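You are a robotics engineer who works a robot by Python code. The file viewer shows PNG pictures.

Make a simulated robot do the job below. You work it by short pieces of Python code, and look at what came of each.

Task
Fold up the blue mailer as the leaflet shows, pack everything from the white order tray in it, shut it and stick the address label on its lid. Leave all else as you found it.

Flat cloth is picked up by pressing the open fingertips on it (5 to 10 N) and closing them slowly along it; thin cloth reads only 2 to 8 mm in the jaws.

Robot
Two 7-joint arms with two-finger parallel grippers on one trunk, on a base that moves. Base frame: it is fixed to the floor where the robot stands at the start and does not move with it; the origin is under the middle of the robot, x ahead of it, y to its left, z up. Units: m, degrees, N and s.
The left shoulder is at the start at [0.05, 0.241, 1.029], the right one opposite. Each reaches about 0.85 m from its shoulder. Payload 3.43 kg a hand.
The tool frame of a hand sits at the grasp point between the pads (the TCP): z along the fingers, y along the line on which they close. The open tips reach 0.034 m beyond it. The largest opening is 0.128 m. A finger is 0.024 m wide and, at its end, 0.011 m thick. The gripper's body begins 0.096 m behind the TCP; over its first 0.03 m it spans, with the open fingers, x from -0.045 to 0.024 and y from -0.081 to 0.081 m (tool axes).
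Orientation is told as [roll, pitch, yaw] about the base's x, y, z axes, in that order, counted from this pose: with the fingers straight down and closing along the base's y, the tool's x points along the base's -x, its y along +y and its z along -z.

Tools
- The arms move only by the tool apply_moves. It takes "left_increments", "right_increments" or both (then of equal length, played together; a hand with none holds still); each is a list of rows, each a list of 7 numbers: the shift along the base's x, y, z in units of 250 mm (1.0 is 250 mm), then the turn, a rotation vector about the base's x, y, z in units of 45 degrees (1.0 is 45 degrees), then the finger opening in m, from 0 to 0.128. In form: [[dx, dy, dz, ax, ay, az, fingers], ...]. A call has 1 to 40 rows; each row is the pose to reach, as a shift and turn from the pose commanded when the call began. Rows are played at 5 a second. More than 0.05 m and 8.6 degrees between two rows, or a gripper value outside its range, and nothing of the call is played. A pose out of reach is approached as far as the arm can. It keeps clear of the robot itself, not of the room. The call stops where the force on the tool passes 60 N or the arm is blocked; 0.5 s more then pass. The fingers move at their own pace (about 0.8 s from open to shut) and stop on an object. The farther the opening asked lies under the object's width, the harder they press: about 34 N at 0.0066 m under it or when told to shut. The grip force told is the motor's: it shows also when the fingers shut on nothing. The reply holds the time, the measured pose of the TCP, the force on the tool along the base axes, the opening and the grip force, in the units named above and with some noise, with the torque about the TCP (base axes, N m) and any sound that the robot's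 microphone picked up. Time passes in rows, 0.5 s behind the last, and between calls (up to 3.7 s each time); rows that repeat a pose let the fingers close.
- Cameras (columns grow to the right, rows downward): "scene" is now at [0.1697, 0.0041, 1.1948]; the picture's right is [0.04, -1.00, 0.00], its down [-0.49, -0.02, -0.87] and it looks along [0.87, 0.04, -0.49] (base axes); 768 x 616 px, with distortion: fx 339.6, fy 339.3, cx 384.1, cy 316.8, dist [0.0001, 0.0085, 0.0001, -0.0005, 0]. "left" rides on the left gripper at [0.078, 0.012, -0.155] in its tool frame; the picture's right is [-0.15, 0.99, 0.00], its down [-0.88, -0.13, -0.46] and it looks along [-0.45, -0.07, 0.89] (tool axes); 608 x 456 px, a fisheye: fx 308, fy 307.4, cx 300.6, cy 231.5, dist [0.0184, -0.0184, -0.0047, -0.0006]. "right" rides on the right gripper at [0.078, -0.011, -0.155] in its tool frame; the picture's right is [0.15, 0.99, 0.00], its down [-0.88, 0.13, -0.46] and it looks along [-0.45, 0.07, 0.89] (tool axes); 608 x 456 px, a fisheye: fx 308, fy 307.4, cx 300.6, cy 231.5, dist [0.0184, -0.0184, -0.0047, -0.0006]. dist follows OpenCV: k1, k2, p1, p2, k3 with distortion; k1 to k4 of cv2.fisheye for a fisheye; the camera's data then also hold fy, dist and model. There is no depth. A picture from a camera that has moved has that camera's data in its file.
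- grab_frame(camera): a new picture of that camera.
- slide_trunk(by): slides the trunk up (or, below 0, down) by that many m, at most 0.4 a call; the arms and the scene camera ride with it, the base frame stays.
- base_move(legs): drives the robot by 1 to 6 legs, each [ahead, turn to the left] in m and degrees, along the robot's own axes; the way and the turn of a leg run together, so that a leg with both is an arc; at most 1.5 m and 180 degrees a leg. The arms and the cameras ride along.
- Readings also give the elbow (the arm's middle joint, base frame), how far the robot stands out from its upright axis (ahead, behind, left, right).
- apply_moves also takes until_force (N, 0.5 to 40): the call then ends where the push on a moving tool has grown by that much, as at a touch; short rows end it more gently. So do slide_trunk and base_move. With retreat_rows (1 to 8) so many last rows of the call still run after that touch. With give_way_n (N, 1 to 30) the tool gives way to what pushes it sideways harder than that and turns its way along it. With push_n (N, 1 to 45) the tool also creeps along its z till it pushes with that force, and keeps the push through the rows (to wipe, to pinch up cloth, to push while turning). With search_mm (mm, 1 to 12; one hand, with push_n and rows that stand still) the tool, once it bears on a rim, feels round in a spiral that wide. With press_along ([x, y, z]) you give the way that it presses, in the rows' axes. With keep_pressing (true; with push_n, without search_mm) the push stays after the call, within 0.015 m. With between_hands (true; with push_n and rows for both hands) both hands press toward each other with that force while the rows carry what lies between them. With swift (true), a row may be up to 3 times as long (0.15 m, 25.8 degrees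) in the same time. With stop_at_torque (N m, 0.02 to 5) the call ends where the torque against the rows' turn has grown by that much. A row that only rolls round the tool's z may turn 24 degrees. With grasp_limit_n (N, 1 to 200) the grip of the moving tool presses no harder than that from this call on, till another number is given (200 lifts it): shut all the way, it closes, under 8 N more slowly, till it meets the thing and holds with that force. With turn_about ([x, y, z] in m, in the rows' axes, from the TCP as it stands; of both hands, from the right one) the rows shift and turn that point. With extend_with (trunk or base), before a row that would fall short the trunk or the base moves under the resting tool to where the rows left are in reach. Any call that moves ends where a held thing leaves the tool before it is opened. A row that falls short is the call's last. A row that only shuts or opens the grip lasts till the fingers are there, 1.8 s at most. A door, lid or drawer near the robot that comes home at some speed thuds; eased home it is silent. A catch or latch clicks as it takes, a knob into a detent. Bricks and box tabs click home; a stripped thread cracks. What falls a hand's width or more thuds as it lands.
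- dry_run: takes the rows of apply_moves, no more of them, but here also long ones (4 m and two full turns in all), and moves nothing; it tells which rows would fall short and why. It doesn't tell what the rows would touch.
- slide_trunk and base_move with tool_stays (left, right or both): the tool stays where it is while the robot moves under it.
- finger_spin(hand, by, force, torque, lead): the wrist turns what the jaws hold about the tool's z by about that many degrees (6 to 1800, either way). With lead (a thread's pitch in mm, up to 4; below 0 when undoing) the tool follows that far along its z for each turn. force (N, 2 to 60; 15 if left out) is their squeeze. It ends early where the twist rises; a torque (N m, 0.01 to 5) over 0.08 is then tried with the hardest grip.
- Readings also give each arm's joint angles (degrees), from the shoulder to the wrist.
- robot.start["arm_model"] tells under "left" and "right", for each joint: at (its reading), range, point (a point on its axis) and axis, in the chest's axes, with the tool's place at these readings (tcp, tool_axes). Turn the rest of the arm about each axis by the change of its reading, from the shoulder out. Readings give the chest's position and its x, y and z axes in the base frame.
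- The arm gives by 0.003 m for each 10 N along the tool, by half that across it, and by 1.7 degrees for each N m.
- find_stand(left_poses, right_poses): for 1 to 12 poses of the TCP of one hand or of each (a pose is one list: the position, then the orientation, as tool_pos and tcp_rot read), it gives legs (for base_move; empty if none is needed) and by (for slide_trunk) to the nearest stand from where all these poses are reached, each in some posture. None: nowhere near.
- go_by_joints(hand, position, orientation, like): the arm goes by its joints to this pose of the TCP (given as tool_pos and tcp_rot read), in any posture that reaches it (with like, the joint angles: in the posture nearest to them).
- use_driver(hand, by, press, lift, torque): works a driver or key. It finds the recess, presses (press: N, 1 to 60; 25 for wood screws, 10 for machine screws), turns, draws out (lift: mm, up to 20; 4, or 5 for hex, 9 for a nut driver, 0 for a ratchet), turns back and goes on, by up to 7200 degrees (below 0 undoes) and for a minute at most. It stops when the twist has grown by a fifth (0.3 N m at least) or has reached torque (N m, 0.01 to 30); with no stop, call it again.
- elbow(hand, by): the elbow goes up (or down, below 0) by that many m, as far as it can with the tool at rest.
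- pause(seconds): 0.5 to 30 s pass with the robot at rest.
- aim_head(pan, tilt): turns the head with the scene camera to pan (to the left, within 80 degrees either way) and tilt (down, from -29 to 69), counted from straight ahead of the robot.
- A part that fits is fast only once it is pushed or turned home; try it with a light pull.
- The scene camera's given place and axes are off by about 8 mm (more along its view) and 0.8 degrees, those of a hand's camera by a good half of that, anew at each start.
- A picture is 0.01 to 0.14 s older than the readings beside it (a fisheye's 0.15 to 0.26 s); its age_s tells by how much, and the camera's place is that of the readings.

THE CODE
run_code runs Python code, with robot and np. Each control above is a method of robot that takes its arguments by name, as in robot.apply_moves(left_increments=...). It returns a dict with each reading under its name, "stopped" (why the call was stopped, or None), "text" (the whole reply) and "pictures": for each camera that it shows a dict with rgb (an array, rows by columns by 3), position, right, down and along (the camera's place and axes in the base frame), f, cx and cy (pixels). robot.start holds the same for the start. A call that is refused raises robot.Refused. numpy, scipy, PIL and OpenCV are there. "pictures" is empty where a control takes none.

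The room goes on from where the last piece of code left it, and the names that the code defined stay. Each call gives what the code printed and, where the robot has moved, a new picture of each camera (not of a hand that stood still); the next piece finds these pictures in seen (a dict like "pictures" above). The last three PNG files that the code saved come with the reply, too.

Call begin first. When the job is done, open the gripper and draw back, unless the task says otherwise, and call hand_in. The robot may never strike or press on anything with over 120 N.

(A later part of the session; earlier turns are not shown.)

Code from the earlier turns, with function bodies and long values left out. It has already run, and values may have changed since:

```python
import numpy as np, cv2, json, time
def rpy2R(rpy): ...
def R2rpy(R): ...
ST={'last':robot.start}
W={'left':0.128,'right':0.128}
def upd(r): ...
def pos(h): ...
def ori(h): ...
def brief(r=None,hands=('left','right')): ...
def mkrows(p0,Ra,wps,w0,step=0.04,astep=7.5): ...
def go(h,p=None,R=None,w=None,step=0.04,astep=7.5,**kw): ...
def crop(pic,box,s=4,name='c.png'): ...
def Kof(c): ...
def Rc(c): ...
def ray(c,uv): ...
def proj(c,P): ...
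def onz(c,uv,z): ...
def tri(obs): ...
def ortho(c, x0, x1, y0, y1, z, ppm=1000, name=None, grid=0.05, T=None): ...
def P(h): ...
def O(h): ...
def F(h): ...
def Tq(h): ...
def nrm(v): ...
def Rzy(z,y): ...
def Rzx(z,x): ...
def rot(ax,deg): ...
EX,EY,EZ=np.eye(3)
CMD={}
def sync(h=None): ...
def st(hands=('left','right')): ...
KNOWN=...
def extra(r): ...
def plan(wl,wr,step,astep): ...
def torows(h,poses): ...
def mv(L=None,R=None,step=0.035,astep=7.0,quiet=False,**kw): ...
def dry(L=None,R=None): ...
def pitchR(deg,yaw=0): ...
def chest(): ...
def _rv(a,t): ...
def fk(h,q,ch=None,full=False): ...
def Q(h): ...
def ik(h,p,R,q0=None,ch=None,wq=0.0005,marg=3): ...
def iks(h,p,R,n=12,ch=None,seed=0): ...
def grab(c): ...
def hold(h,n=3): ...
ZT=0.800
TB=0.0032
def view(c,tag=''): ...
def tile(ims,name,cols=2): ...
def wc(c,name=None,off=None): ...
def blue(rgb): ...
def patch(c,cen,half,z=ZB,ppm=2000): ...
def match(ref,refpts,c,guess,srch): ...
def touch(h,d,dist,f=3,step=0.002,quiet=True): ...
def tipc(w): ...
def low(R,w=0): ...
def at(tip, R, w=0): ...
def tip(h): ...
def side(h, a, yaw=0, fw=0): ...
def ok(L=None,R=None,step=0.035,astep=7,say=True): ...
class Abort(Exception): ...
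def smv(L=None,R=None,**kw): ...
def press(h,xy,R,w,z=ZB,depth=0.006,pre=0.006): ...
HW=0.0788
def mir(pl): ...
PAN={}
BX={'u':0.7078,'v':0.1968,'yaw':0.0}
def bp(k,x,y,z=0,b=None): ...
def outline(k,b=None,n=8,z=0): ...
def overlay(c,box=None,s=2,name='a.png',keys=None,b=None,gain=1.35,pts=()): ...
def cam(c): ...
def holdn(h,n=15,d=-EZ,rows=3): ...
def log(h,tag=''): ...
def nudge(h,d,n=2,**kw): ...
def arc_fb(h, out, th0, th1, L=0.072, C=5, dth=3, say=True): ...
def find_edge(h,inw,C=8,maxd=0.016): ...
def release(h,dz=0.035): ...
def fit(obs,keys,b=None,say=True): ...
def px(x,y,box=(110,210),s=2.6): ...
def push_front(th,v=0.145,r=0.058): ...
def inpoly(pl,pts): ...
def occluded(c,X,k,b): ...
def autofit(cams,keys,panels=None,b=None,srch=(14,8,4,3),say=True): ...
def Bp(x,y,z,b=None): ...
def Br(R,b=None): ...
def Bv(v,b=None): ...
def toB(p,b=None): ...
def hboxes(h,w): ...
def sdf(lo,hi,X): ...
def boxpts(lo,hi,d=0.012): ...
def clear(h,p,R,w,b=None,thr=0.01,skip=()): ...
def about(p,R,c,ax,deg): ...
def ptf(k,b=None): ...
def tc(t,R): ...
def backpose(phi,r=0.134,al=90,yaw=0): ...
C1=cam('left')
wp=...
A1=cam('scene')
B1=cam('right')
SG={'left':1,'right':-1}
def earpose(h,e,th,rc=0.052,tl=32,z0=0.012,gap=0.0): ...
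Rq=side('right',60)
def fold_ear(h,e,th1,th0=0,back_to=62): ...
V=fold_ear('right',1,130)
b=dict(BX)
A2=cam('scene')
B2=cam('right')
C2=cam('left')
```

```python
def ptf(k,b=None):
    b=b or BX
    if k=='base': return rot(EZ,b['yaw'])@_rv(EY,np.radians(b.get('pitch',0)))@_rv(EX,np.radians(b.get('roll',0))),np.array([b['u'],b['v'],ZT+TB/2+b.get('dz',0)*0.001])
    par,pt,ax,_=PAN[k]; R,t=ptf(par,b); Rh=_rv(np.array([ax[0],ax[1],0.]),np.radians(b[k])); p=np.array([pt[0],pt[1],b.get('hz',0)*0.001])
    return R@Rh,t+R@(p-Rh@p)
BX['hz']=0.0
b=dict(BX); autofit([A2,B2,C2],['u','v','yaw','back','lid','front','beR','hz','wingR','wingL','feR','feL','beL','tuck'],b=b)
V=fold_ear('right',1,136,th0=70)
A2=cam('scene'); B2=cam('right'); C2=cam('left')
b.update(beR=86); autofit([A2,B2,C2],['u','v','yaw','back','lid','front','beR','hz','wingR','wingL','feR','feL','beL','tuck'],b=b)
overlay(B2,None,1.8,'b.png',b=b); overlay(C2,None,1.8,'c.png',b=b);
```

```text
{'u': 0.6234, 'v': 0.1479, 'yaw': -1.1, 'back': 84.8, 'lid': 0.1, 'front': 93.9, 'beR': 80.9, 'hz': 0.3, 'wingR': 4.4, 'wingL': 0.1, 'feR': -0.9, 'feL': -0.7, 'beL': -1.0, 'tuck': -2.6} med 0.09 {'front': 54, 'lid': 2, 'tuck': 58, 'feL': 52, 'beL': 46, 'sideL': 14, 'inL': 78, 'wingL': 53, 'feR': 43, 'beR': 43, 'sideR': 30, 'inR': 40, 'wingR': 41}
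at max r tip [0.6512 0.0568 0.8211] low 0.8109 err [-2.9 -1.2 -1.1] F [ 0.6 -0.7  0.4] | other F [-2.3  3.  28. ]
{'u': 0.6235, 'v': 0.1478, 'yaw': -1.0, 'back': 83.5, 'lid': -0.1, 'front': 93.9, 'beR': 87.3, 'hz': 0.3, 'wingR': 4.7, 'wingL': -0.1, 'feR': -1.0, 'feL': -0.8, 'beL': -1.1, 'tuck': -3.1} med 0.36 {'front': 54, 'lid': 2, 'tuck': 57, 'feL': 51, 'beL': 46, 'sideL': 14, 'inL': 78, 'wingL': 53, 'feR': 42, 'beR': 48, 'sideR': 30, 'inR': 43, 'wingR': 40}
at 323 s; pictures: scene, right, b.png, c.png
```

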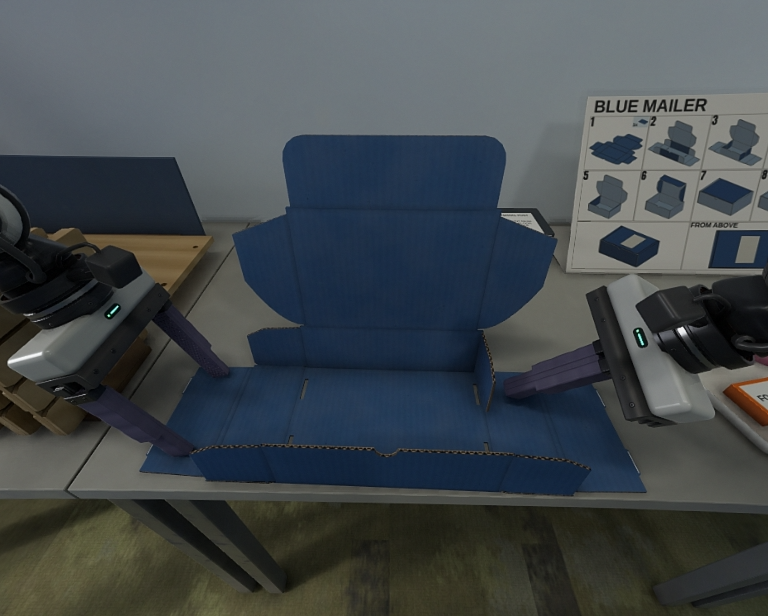

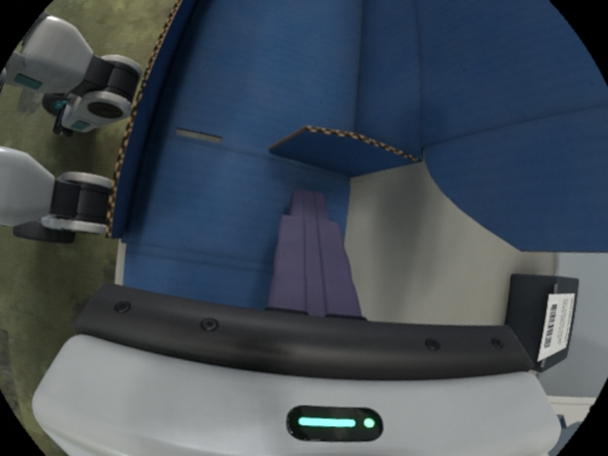

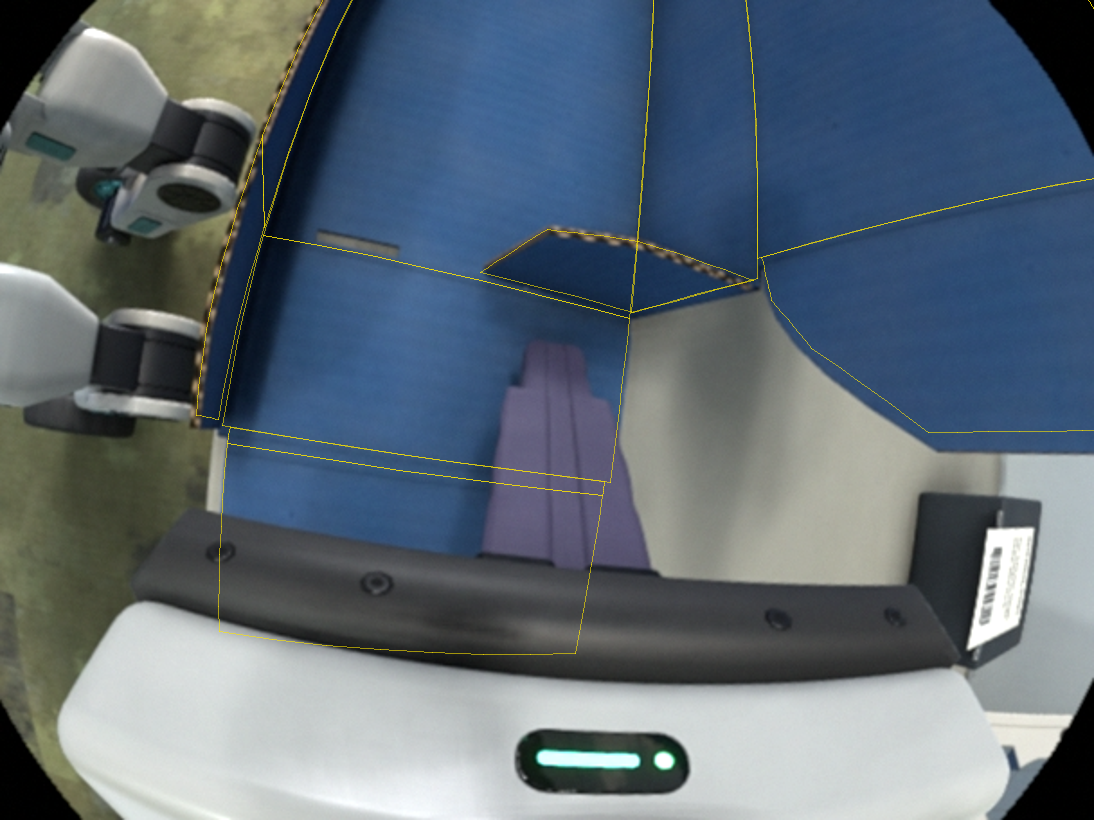

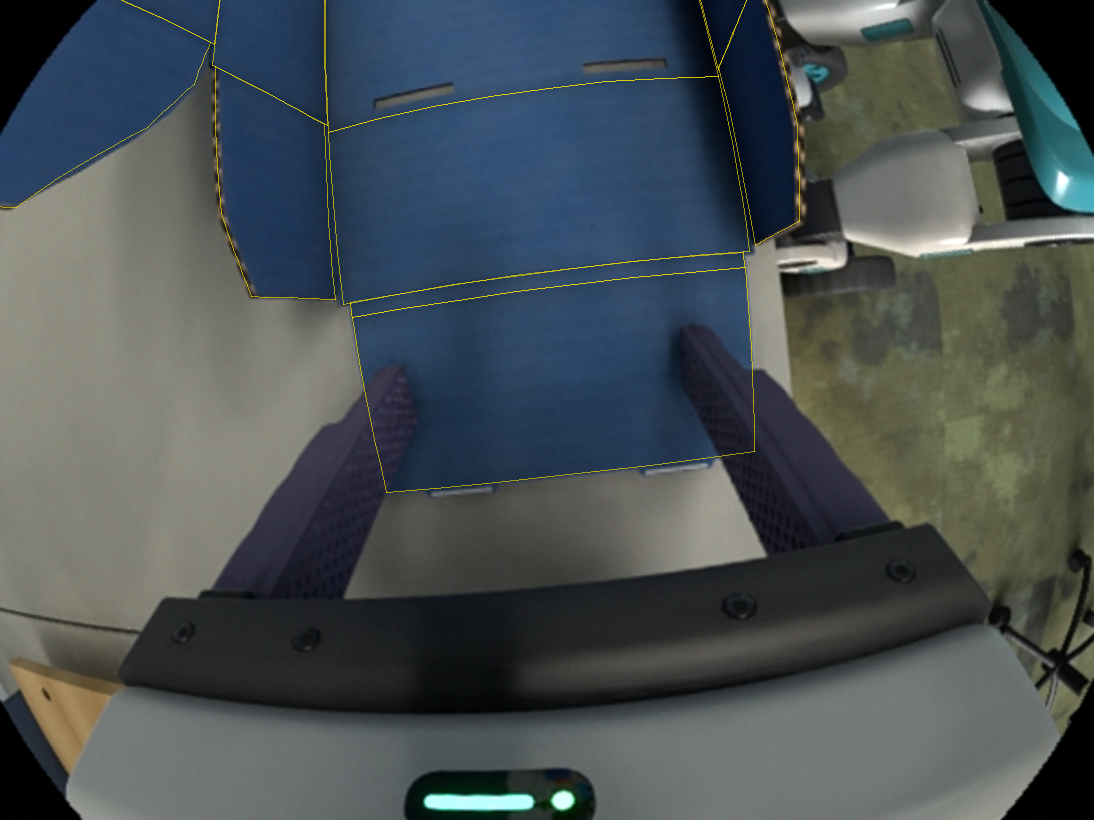

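```python
BX.update(b); BX['hz']=0.3
p,R=earpose('right',-1,0,gap=0.012)
smv(R=[(CMD['right'][0]+[-0.01,-0.05,0.03],),(p+[0.02,-0.06,0.04],R),(p+[0,-0.045,0.01],),(p,)],step=0.02)
V=fold_ear('right',-1,133)
b=dict(BX); b.update(feR=130); autofit(V,['u','v','yaw','front','feR'],b=b)
A2=cam('scene'); B2=cam('right'); C2=cam('left')
BX.update(feR=88); autofit([A2,B2,C2],['u','v','yaw','back','lid','front','beR','feR'])
overlay(B2,None,1.8,'b.png');
```

```text
DRY: right hand would fall short: row 8, 9, 10 (row 8: joint 4 at its end (1 is at the shoulder); short by 0.009 m and 0.0 degrees; the last pose is in reach with the trunk moved by -0.1 m; with extend_with the robot looks for a place from which the rows are in reach)
Traceback (most recent call last):
  File "code48", line 4, in <module>
    smv(R=[(CMD['right'][0]+[-0.01,-0.05,0.03],),(p+[0.02,-0.06,0.04],R),(p+[0,-0.045,0.01],),(p,)],step=0.02)
    ~~~^^^^^^^^^^^^^^^^^^^^^^^^^^^^^^^^^^^^^^^^^^^^^^^^^^^^^^^^^^^^^^^^^^^^^^^^^^^^^^^^^^^^^^^^^^^^^^^^^^^^^^^
  File "code21", line 23, in smv
    if not g: raise Abort('dry run failed')
              ^^^^^^^^^^^^^^^^^^^^^^^^^^^^^
Abort: dry run failed
at 323 s; pictures: scene
```

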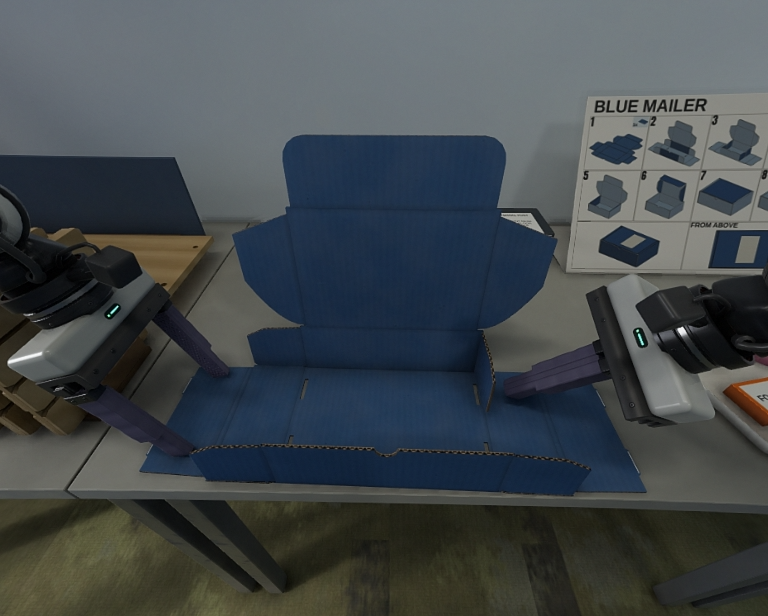

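```python
def earpose(h,e,th,rc=0.052,tl=32,z0=0.012,gap=0.0):
    s=SG[h]; t=np.radians(th); d=np.array([-e*np.sin(t),s*np.cos(t),0]); n=np.array([e*np.cos(t),s*np.sin(t),0])
    fw=np.interp(th,[15,80],[0,24]) if e>0 else np.interp(th,[30,110],[0,8])
    R=side(h,tl,fw=fw); C=(tipc(0)-[0,0,0.034])@R.T
    c=np.array([e*HW,s*0.117,0])+d*rc+n*(TB/2+gap-(C@n).min())
    return (at(Bp(c[0],c[1],z0),Br(R)),Br(R))
p,R=earpose('right',-1,0,gap=0.012)
smv(R=[(CMD['right'][0]+[-0.01,-0.05,0.03],),(p+[0.02,-0.06,0.04],R),(p+[0,-0.045,0.01],),(p,)],step=0.02)
V=fold_ear('right',-1,133)
b=dict(BX); b.update(feR=130); autofit(V,['u','v','yaw','front','feR'],b=b)
A2=cam('scene'); B2=cam('right'); C2=cam('left')
BX.update(feR=88); autofit([A2,B2,C2],['u','v','yaw','back','lid','front','beR','feR'])
overlay(B2,None,1.8,'b.png');
```

```text
t 326.2 stopped: None
  r P [ 0.5143 -0.0383  0.8482] err [-2.4 -1.   1. ] [-0.3 -0.4  0.4] F [-0.6  0.4  0.5] w 0.0002 gf 24.5 q [ 70  82 -65 141 -72  68 -32]
at max r tip [0.5907 0.0524 0.8197] low 0.8118 err [-2.  -1.9 -0.2] F [ 0.1 -1.3  0.8] | other F [-2.4  0.3 27.6]
{'u': 0.6273, 'v': 0.1475, 'yaw': -0.3, 'front': 92.2, 'feR': 139.9} med 0.41 {'front': 52, 'lid': 1, 'tuck': 57, 'feL': 30, 'beL': 23, 'sideL': 14, 'inL': 41, 'wingL': 39, 'feR': 15, 'beR': 26, 'sideR': 42, 'inR': 25, 'wingR': 45, 'back': 1}
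{'u': 0.627, 'v': 0.1485, 'yaw': -0.2, 'back': 83.5, 'lid': -0.9, 'front': 89.9, 'beR': 85.2, 'feR': 88.4} med 0.49 {'front': 61, 'lid': 2, 'tuck': 48, 'feL': 52, 'beL': 46, 'sideL': 14, 'inL': 77, 'wingL': 53, 'feR': 24, 'beR': 38, 'sideR': 51, 'inR': 45, 'wingR': 37}
at 331 s; pictures: scene, right, b.png
```

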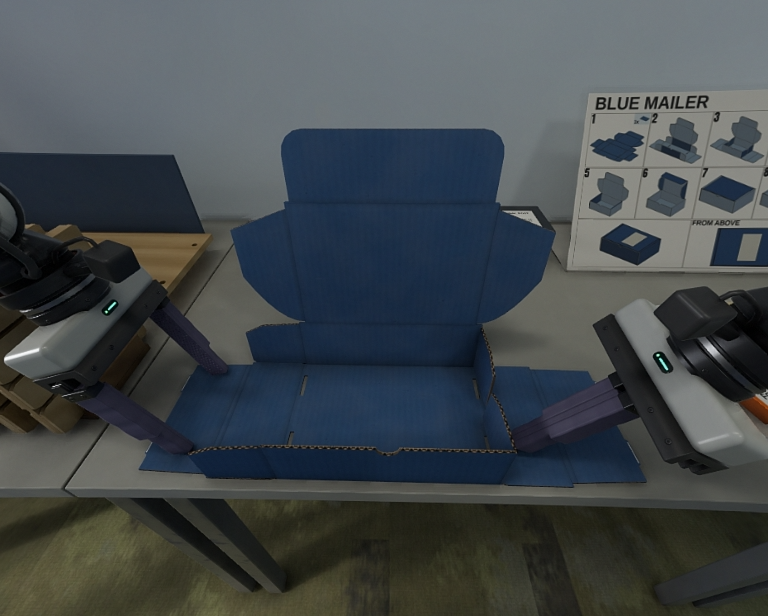

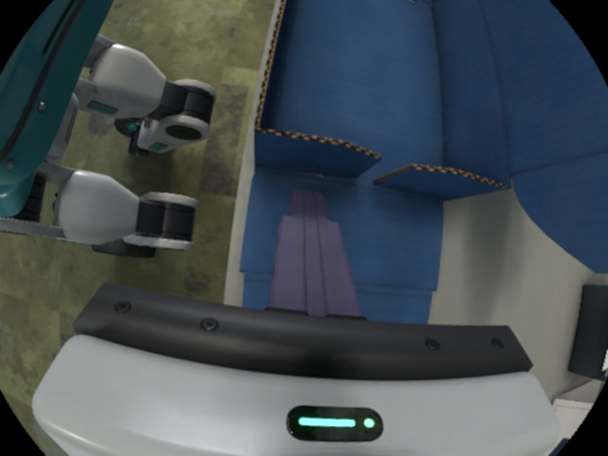

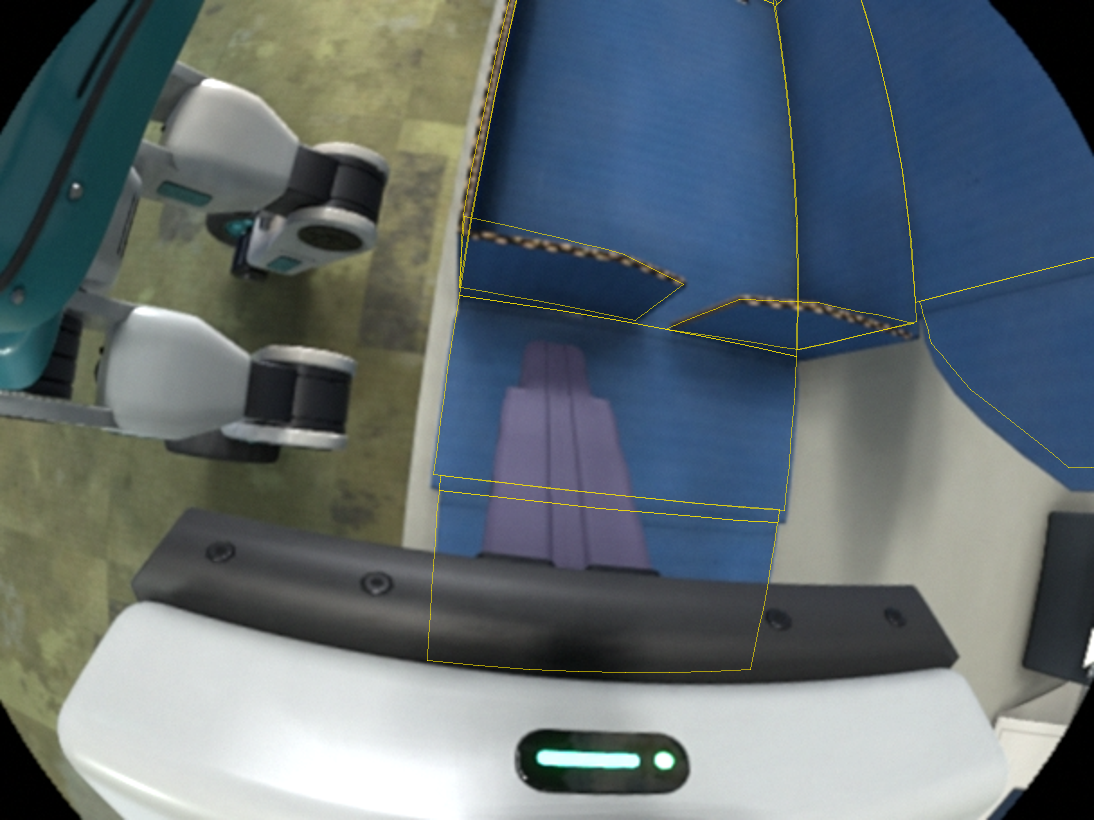

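```python
RR=Br(side('right',18))
smv(R=[(at(Bp(-0.03,-0.20,0.03),side('right',30)),),(at(Bp(0.003,-0.235,0.03),RR),RR,0.10)],quiet=True)
release('left')
press('right',Bp(0.003,-0.235,0)[:2],RR,0.10,depth=0); holdn('right',22,rows=4)
A2=cam('scene'); B2=cam('right'); C2=cam('left')
autofit([A2,C2],['u','v','yaw','back','lid','front'])
p,R=earpose('left',1,0,gap=0.022,tl=30)
path=[(at(Bp(0.02,0.235,0.04),Br(side('left',18))),Br(side('left',18)),0.0),(at(Bp(0.10,0.228,0.03),Br(side('left',20))),Br(side('left',20))),(p,R)]
for q in path: print(clear('left',q[0],q[1],0))
smv(L=path,step=0.02)
V=fold_ear('left',1,136)
A2=cam('scene'); B2=cam('right'); C2=cam('left')
BX.update(beL=87); autofit([A2,C2],['u','v','yaw','back','lid','front','beL'])
overlay(C2,None,1.8,'b.png');
```

```text
released left [0.634  0.3769 0.8274] [-0.1  1.  -1.6]
right touch at z 0.8031 True F [ 0.1  0.4 -0.4]
t 338.4 stopped: None
  r P [ 0.6261 -0.0968  0.8386] err [0. 0. 0.] [0. 0. 0.] F [-3.2  0.7 23.4] w 0.0999 gf 0.3 q [ 76  67 -69 116 -80  86 -40]
{'u': 0.627, 'v': 0.1478, 'yaw': -0.4, 'back': 83.0, 'lid': 0.4, 'front': 89.5} med 0.49 {'front': 44, 'lid': 2, 'tuck': 59, 'feL': 54, 'beL': 46, 'sideL': 13, 'inL': 82, 'wingL': 57, 'feR': 17, 'beR': 19, 'sideR': 23, 'inR': 42, 'wingR': 38}
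[]
[]
['fina-beL 6']
t 341.1 stopped: None
  l P [0.7414 0.3343 0.8493] err [-0.3  1.3  1.9] [ 0.1 -0.3  0.3] F [-0.1 -0.6  0.4] w 0.0452 gf 0.7 q [ 97  49 -98  84 -59  72 -62]
t 345.0 stopped: stopped in row 17 (right hand): the force on the tool passed its limit at 74 N (the readings are from after the stop); the commanded pose is now the measured one
  l P [0.6448 0.2806 0.8492] err [0. 0. 0.] [0. 0. 0.] F [ 0.   0.3 -0.8] w 0.0184 gf 13.1 q [ 98  67 -99 129 -93  48 -32]
  r P [ 0.6272 -0.1046  0.8391] err [ 1.  -7.8  0.5] [-1.6 -0.  -0.1] F [-0.3  0.9  3.8] w 0.0997 gf 0.0 q [ 77  66 -69 116 -80  88 -40]
Traceback (most recent call last):
  File "code50", line 12, in <module>
    V=fold_ear('left',1,136)
  File "code46", line 7, in fold_ear
    smv(**{k:[earpose(h,e,t) for t in ths]+[(None,),(None,)]},step=0.012,quiet=True); log(h,'at max')
    ~~~^^^^^^^^^^^^^^^^^^^^^^^^^^^^^^^^^^^^^^^^^^^^^^^^^^^^^^^^^^^^^^^^^^^^^^^^^^^^^
  File "code21", line 26, in smv
    st(); raise Abort(r['stopped'])
          ^^^^^^^^^^^^^^^^^^^^^^^^^
Abort: stopped in row 17 (right hand): the force on the tool passed its limit at 74 N (the readings are from after the stop); the commanded pose is now the measured one
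at 345 s; hardest force stop 74 N; pictures: scene, right, left
```

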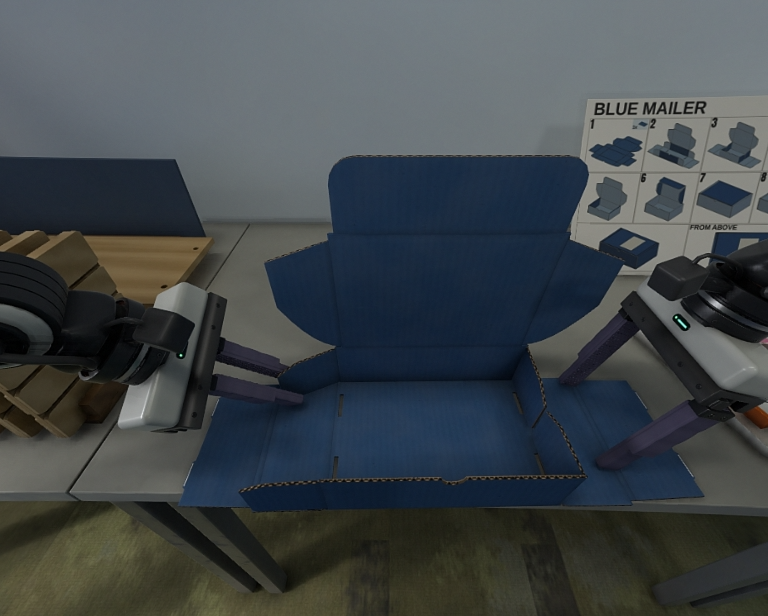

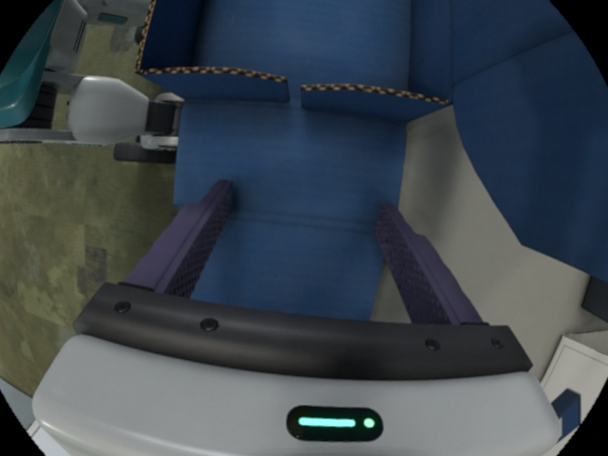

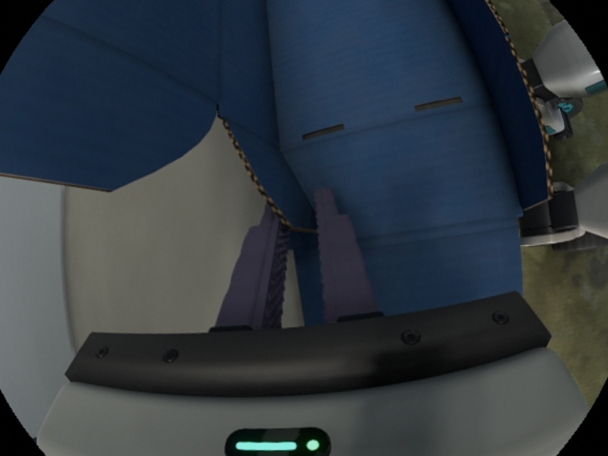

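```python
sync(); W['left']=0.04
mv(L=[(None,None,0.04),(None,),(None,)],grasp_limit_n=200)
p,R=CMD['left']
smv(L=[(p-R[:,2]*0.05+[0,0.015,0],),(None,)],step=0.012)
A2=cam('scene'); B2=cam('right'); C2=cam('left')
BX.update(u=0.605,v=0.09,yaw=2,back=92,beL=25)
fit([(A2,'inL',(180,504),(-.0735,.270)),(A2,'inR',(704,496),(-.0735,-.270)),(A2,'inR',(626,380),(.0735,-.270))],['u','v','yaw'])
overlay(A2,(130,100,740,540),2.0,'a.png',keys=[]);
overlay(A2,(130,100,740,540),2.0,'b.png');
```

```text
>> stops so far: 1, the hardest at 74 N
t 346.1 stopped: None
  l P [0.6446 0.2821 0.8489] err [-0.1  1.5 -0.3] [-0.  -1.1  0.1] F [0.2 0.4 0.6] w 0.0406 gf 0.3 q [  97   68 -100  130  -94   47  -31]
  >> stops so far: 1, the hardest at 74 N
t 347.5 stopped: None
  l P [0.6284 0.3222 0.8898] err [0.8 0.8 1.4] [-0.  -1.1  0.1] F [-0.4  0.6  0.1] w 0.0406 gf 0.0 q [101  77 -95 132 -83  54 -41]
{'u': 0.6082, 'v': 0.0915, 'yaw': 2.1} res [ 2.5  0.7 -1.4  0.9 -1.4  1.6]
at 347 s; pictures: scene, left, a.png, b.png
```

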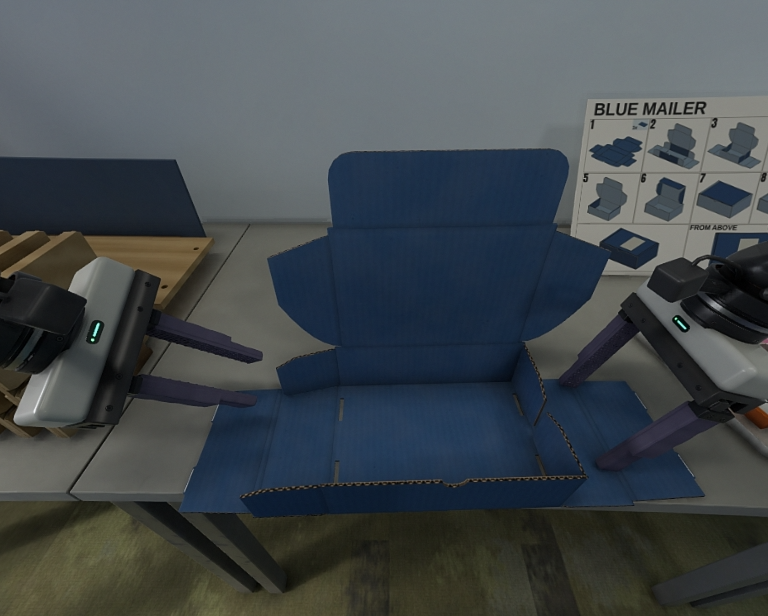

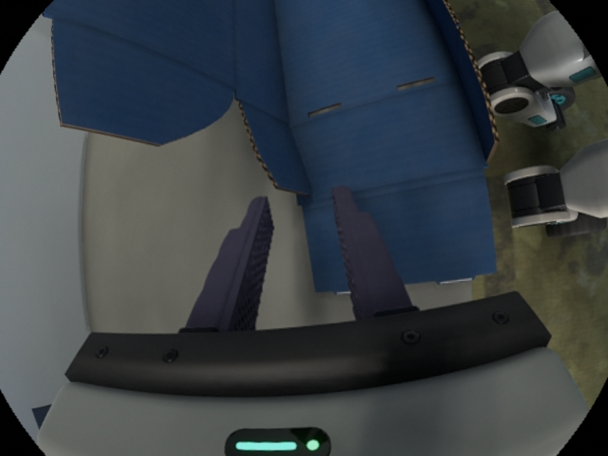

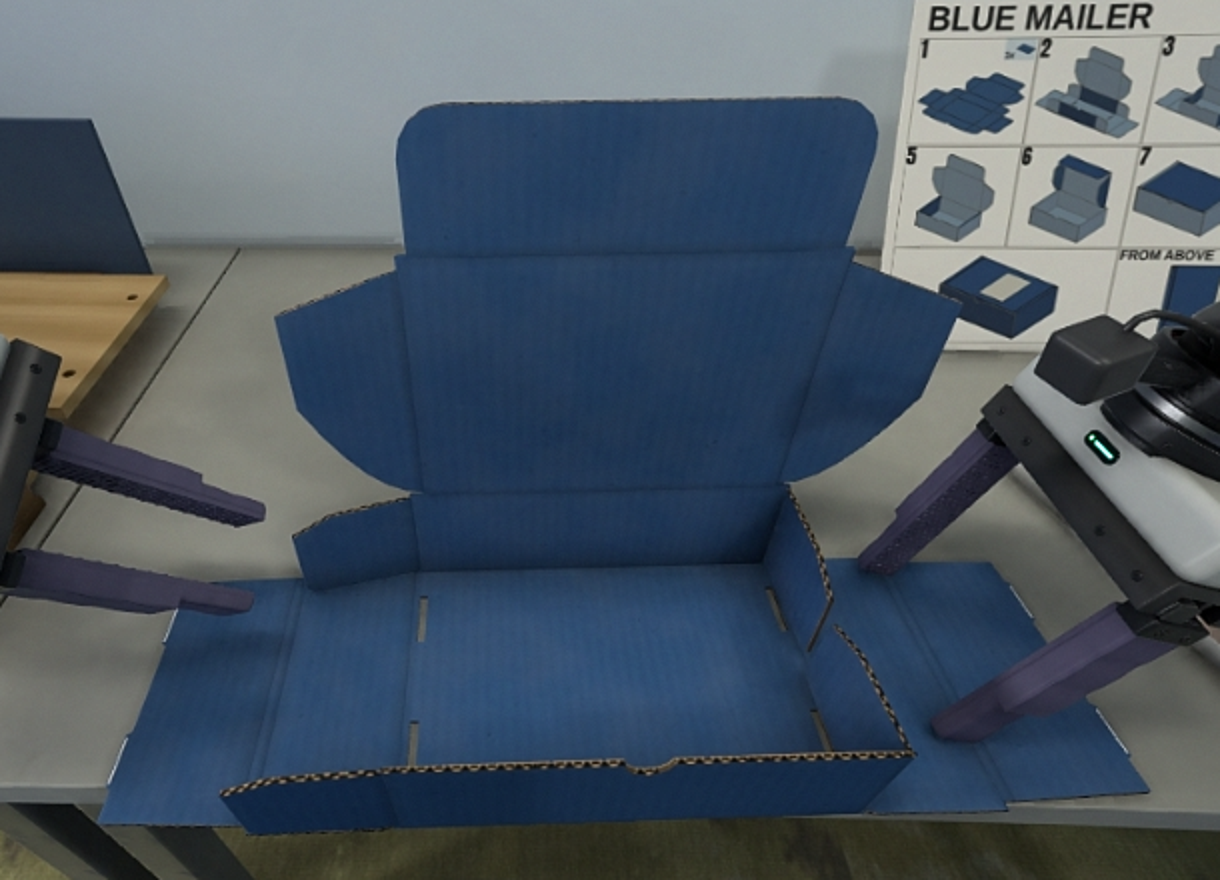

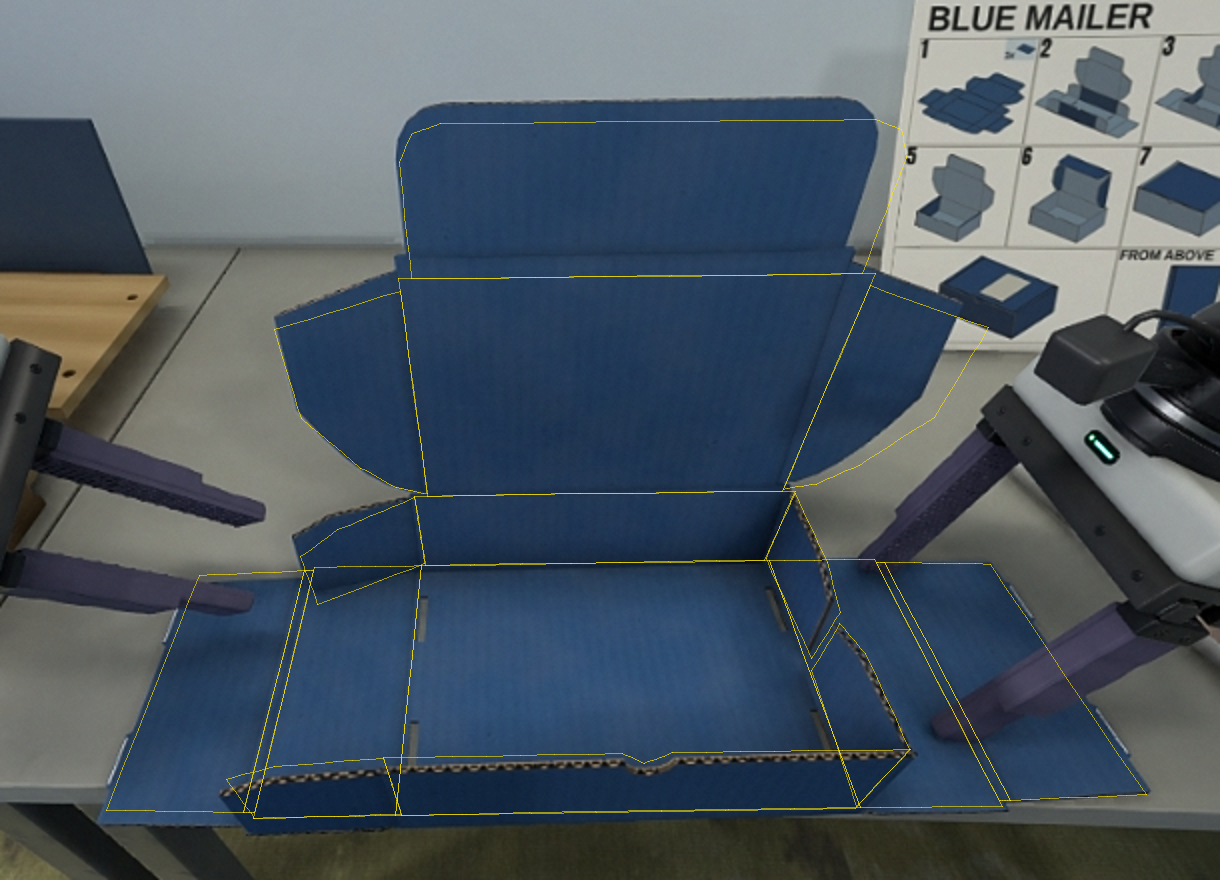

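```python
KNOWN=KNOWN+('stops so far',)
def grip(h,w,lim=None,tries=6):
    k=h[0].upper(); kw={} if lim is None else {'grasp_limit_n':lim}
    last=None
    for i in range(tries):
        r=mv(**{k:[(None,None,w),(None,)]},quiet=True,**kw); cur=r[h+'_width']
        if abs(cur-w)<0.001 or (last is not None and abs(cur-last)<0.0003): break
        last=cur
    print(h,'width',cur,'grip',r[h+'_finger_force']); return cur
release('right',0.06)
A2=cam('scene'); B2=cam('right'); C2=cam('left')
BX.update(back=85,beL=15,lid=0)
autofit([A2,B2,C2],['u','v','yaw','back','lid','front','beL','beR','feR','feL','wingR','wingL','tuck'])
Rg=Br(side('left',22)); pg=at(Bp(-0.0795,0.0,0.018),Rg)
path=[(CMD['left'][0]+[0,-0.01,0.05],),(pg+[0.02,0.09,0.085],Rg),(pg+[0,0.0,0.075],Rg)]
for q in path: print(clear('left',q[0],q[1] if len(q)>1 else CMD['left'][1],0.04))
smv(L=path,step=0.025); grip('left',0.035)
overlay(cam('left'),None,1.8,'b.png');
```

```text
released right [ 0.6273 -0.0943  0.8646] [ 0.4  0.3 -0.8]
{'u': 0.6041, 'v': 0.0933, 'yaw': 2.9, 'back': 86.7, 'lid': -1.0, 'front': 89.5, 'beL': 13.0, 'beR': 88.6, 'feR': 87.0, 'feL': -0.6, 'wingR': 3.8, 'wingL': 1.5, 'tuck': -2.2} med 0.16 {'front': 61, 'lid': 3, 'tuck': 57, 'feL': 54, 'beL': 41, 'sideL': 15, 'inL': 91, 'wingL': 75, 'feR': 26, 'beR': 26, 'sideR': 43, 'inR': 60, 'wingR': 41}
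[]
[]
[]
t 352.5 stopped: None
  l P [0.525  0.1022 0.9297] err [1.  0.2 0.7] [ 0.1 -0.9 -0.2] F [-0.3 -0.3  0. ] w 0.0406 gf 0.0 q [116  24 -92 123 -70  63   9]
left width 0.0353 grip 0.0
at 354 s; pictures: scene, right, left, b.png
```

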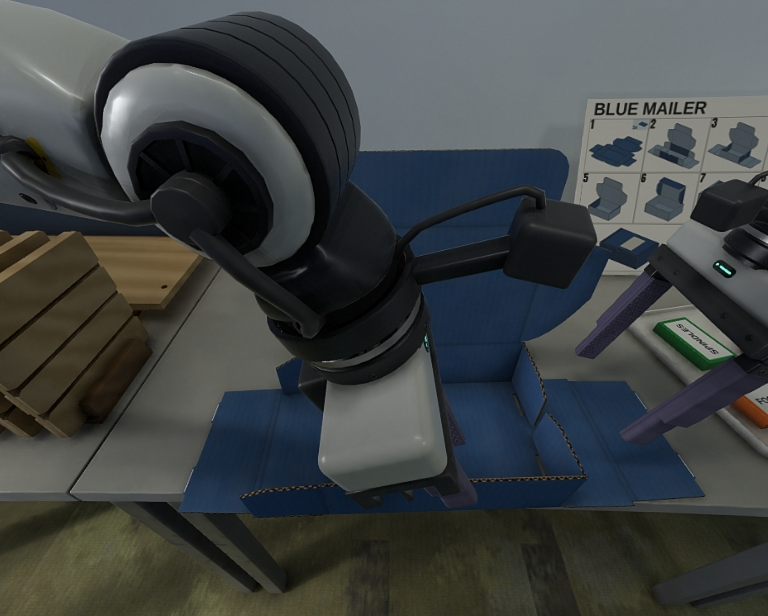

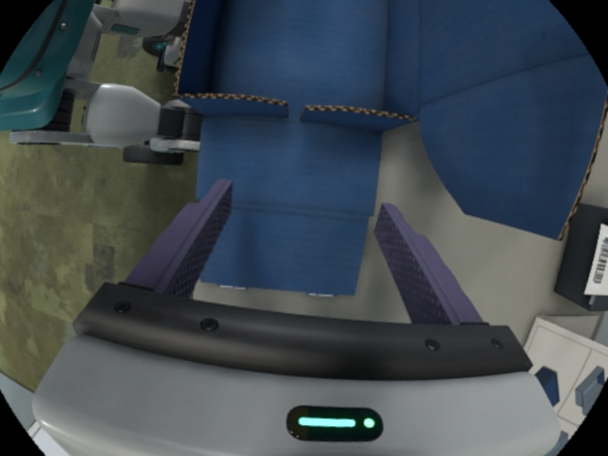

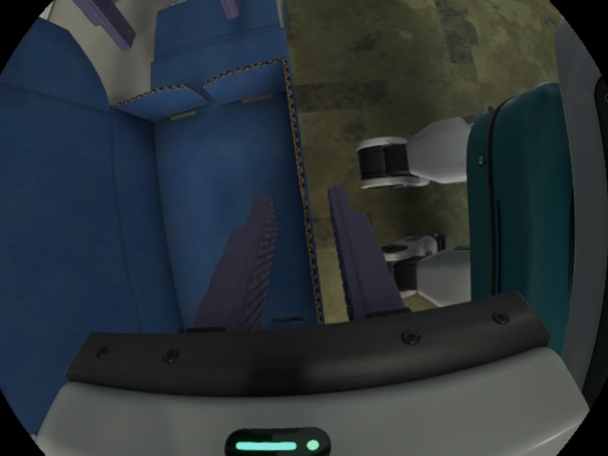

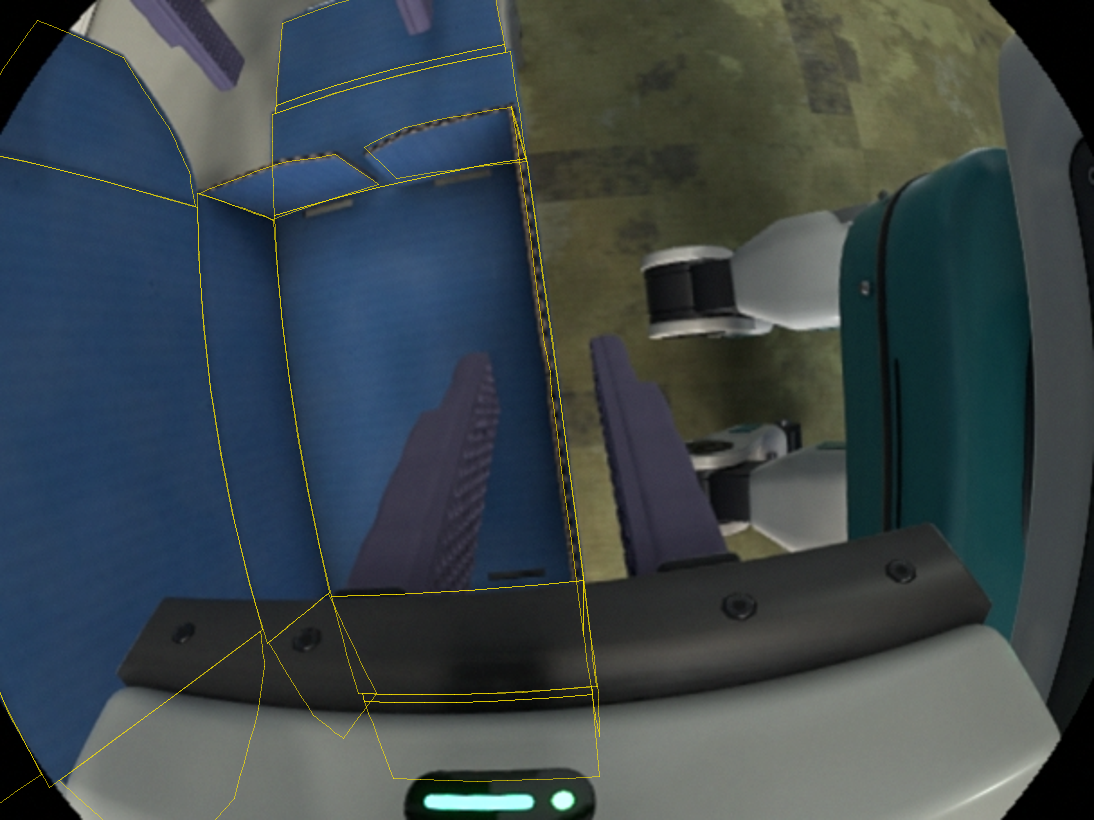

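```python
sync('left')
smv(L=[(pg,Rg)],step=0.02,quiet=True); grip('left',0.0,18)
def carry(h,u,v,yaw,lift=0.001):
    p,R=CMD[h]; M=rot(EZ,yaw-BX['yaw']); c=np.array([BX['u'],BX['v'],0])
    p1=M@(p-c)+[u,v,lift]
    smv(**{h[0].upper():[(p1,M@R),(None,)]},step=0.008,astep=2); BX.update(u=u,v=v,yaw=yaw)
carry('left',0.675,0.10,0)
grip('left',0.035,200)
smv(L=[(CMD['left'][0]+[0,0.02,0.08],),(at(Bp(-0.02,0.235,0.09),side('left',22)),side('left',22))],step=0.025,quiet=True)
grip('left',0.0)
A2=cam('scene'); B2=cam('right'); C2=cam('left')
autofit([A2,B2,C2],['u','v','yaw','back','lid','front','beL','beR','feR','feL','wingR','wingL','tuck'])
overlay(A2,(130,100,740,540),2.0,'b.png');
```

```text
left width 0.0029 grip 17.6
t 360.0 stopped: None
  l P [0.5953 0.1148 0.8557] err [-0.2  2.1  0.7] [0.2 0.  0.3] F [-0.4  0.2  0.1] w 0.0029 gf 17.6 q [ 105   26 -100  113  -76   60   -6]
left width 0.0351 grip 0.0
left width 0.0001 grip 26.6
{'u': 0.6751, 'v': 0.1004, 'yaw': -0.1, 'back': 84.8, 'lid': -2.1, 'front': 90.1, 'beL': 10.8, 'beR': 86.6, 'feR': 88.3, 'feL': -0.8, 'wingR': 4.2, 'wingL': -1.3, 'tuck': -4.3} med 0.47 {'front': 64, 'lid': 2, 'tuck': 58, 'feL': 52, 'beL': 38, 'sideL': 16, 'inL': 93, 'wingL': 72, 'feR': 26, 'beR': 48, 'sideR': 49, 'inR': 54, 'wingR': 46}
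at 365 s; pictures: scene, left, b.png
```

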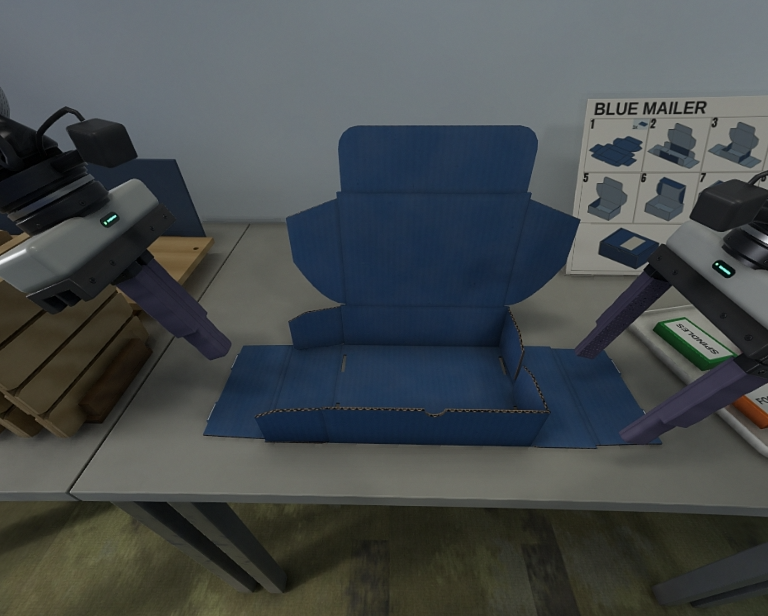

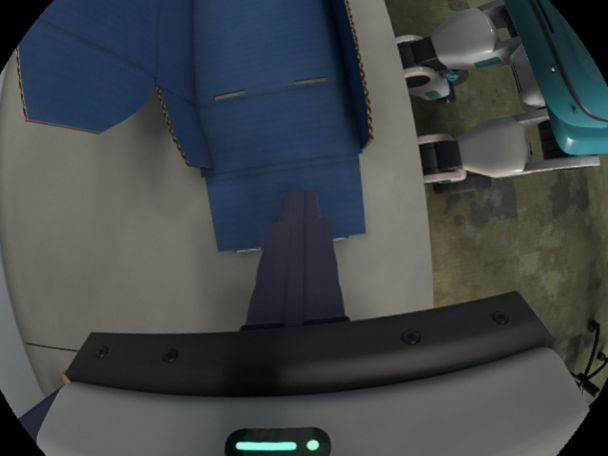

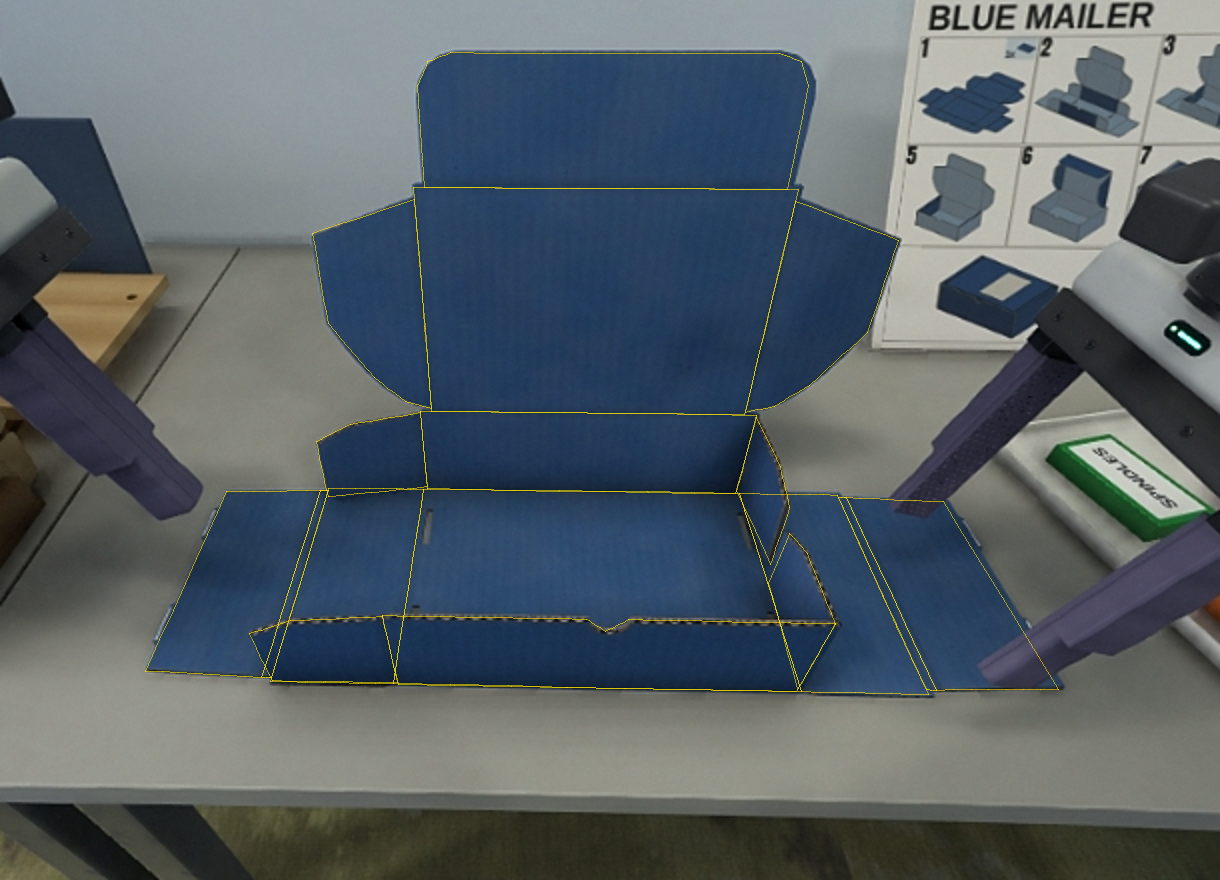

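```python
sync()
RR=Br(side('right',18))
smv(R=[(at(Bp(0.003,-0.235,0.04),RR),RR,0.10)],quiet=True)
press('right',Bp(0.003,-0.235,0)[:2],RR,0.10,depth=0); holdn('right',22,rows=4)
assert ST['last']['left_width']<0.002
p,R=earpose('left',1,0,gap=0.016)
path=[(at(Bp(0.02,0.235,0.05),Br(side('left',24))),Br(side('left',24))),(at(Bp(0.105,0.228,0.03),Br(side('left',28))),Br(side('left',28))),(p,R)]
for q in path: print(clear('left',q[0],q[1],0))
smv(L=path,step=0.02)
V=fold_ear('left',1,136)
A2=cam('scene'); B2=cam('right'); C2=cam('left')
BX.update(beL=87); autofit([A2,C2],['u','v','yaw','back','lid','front','beL'])
overlay(C2,None,1.8,'b.png');
```

```text
right touch at z 0.8024 True F [ 0.1 -0.4  1.1]
t 369.1 stopped: None
  r P [ 0.6772 -0.1458  0.8381] err [0. 0. 0.] [0. 0. 0.] F [-3.6 -1.3 21.7] w 0.0997 gf 0.0 q [ 75  65 -67 102 -80  90 -52]
[]
[]
[]
t 372.3 stopped: None
  l P [0.7842 0.2863 0.8491] err [ 1.5 -1.   1.9] [-0.1  0.1 -0.2] F [0.3 0.1 0.3] w 0.0001 gf 26.6 q [ 94  38 -94  71 -58  73 -63]
at max l tip [0.7077 0.1898 0.8229] low 0.8127 err [0.1 0.1 0.7] F [-1.4  1.6  0.5] | other F [-2.1 -1.5 19.5]
{'u': 0.6745, 'v': 0.1007, 'yaw': -0.0, 'back': 85.3, 'lid': -2.4, 'front': 90.0, 'beL': 87.9} med 0.47 {'front': 53, 'lid': 1, 'tuck': 57, 'feL': 51, 'beL': 50, 'sideL': 28, 'inL': 49, 'wingL': 57, 'feR': 17, 'beR': 25, 'sideR': 21, 'inR': 43, 'wingR': 38}
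at 378 s; pictures: scene, right, left, b.png
```

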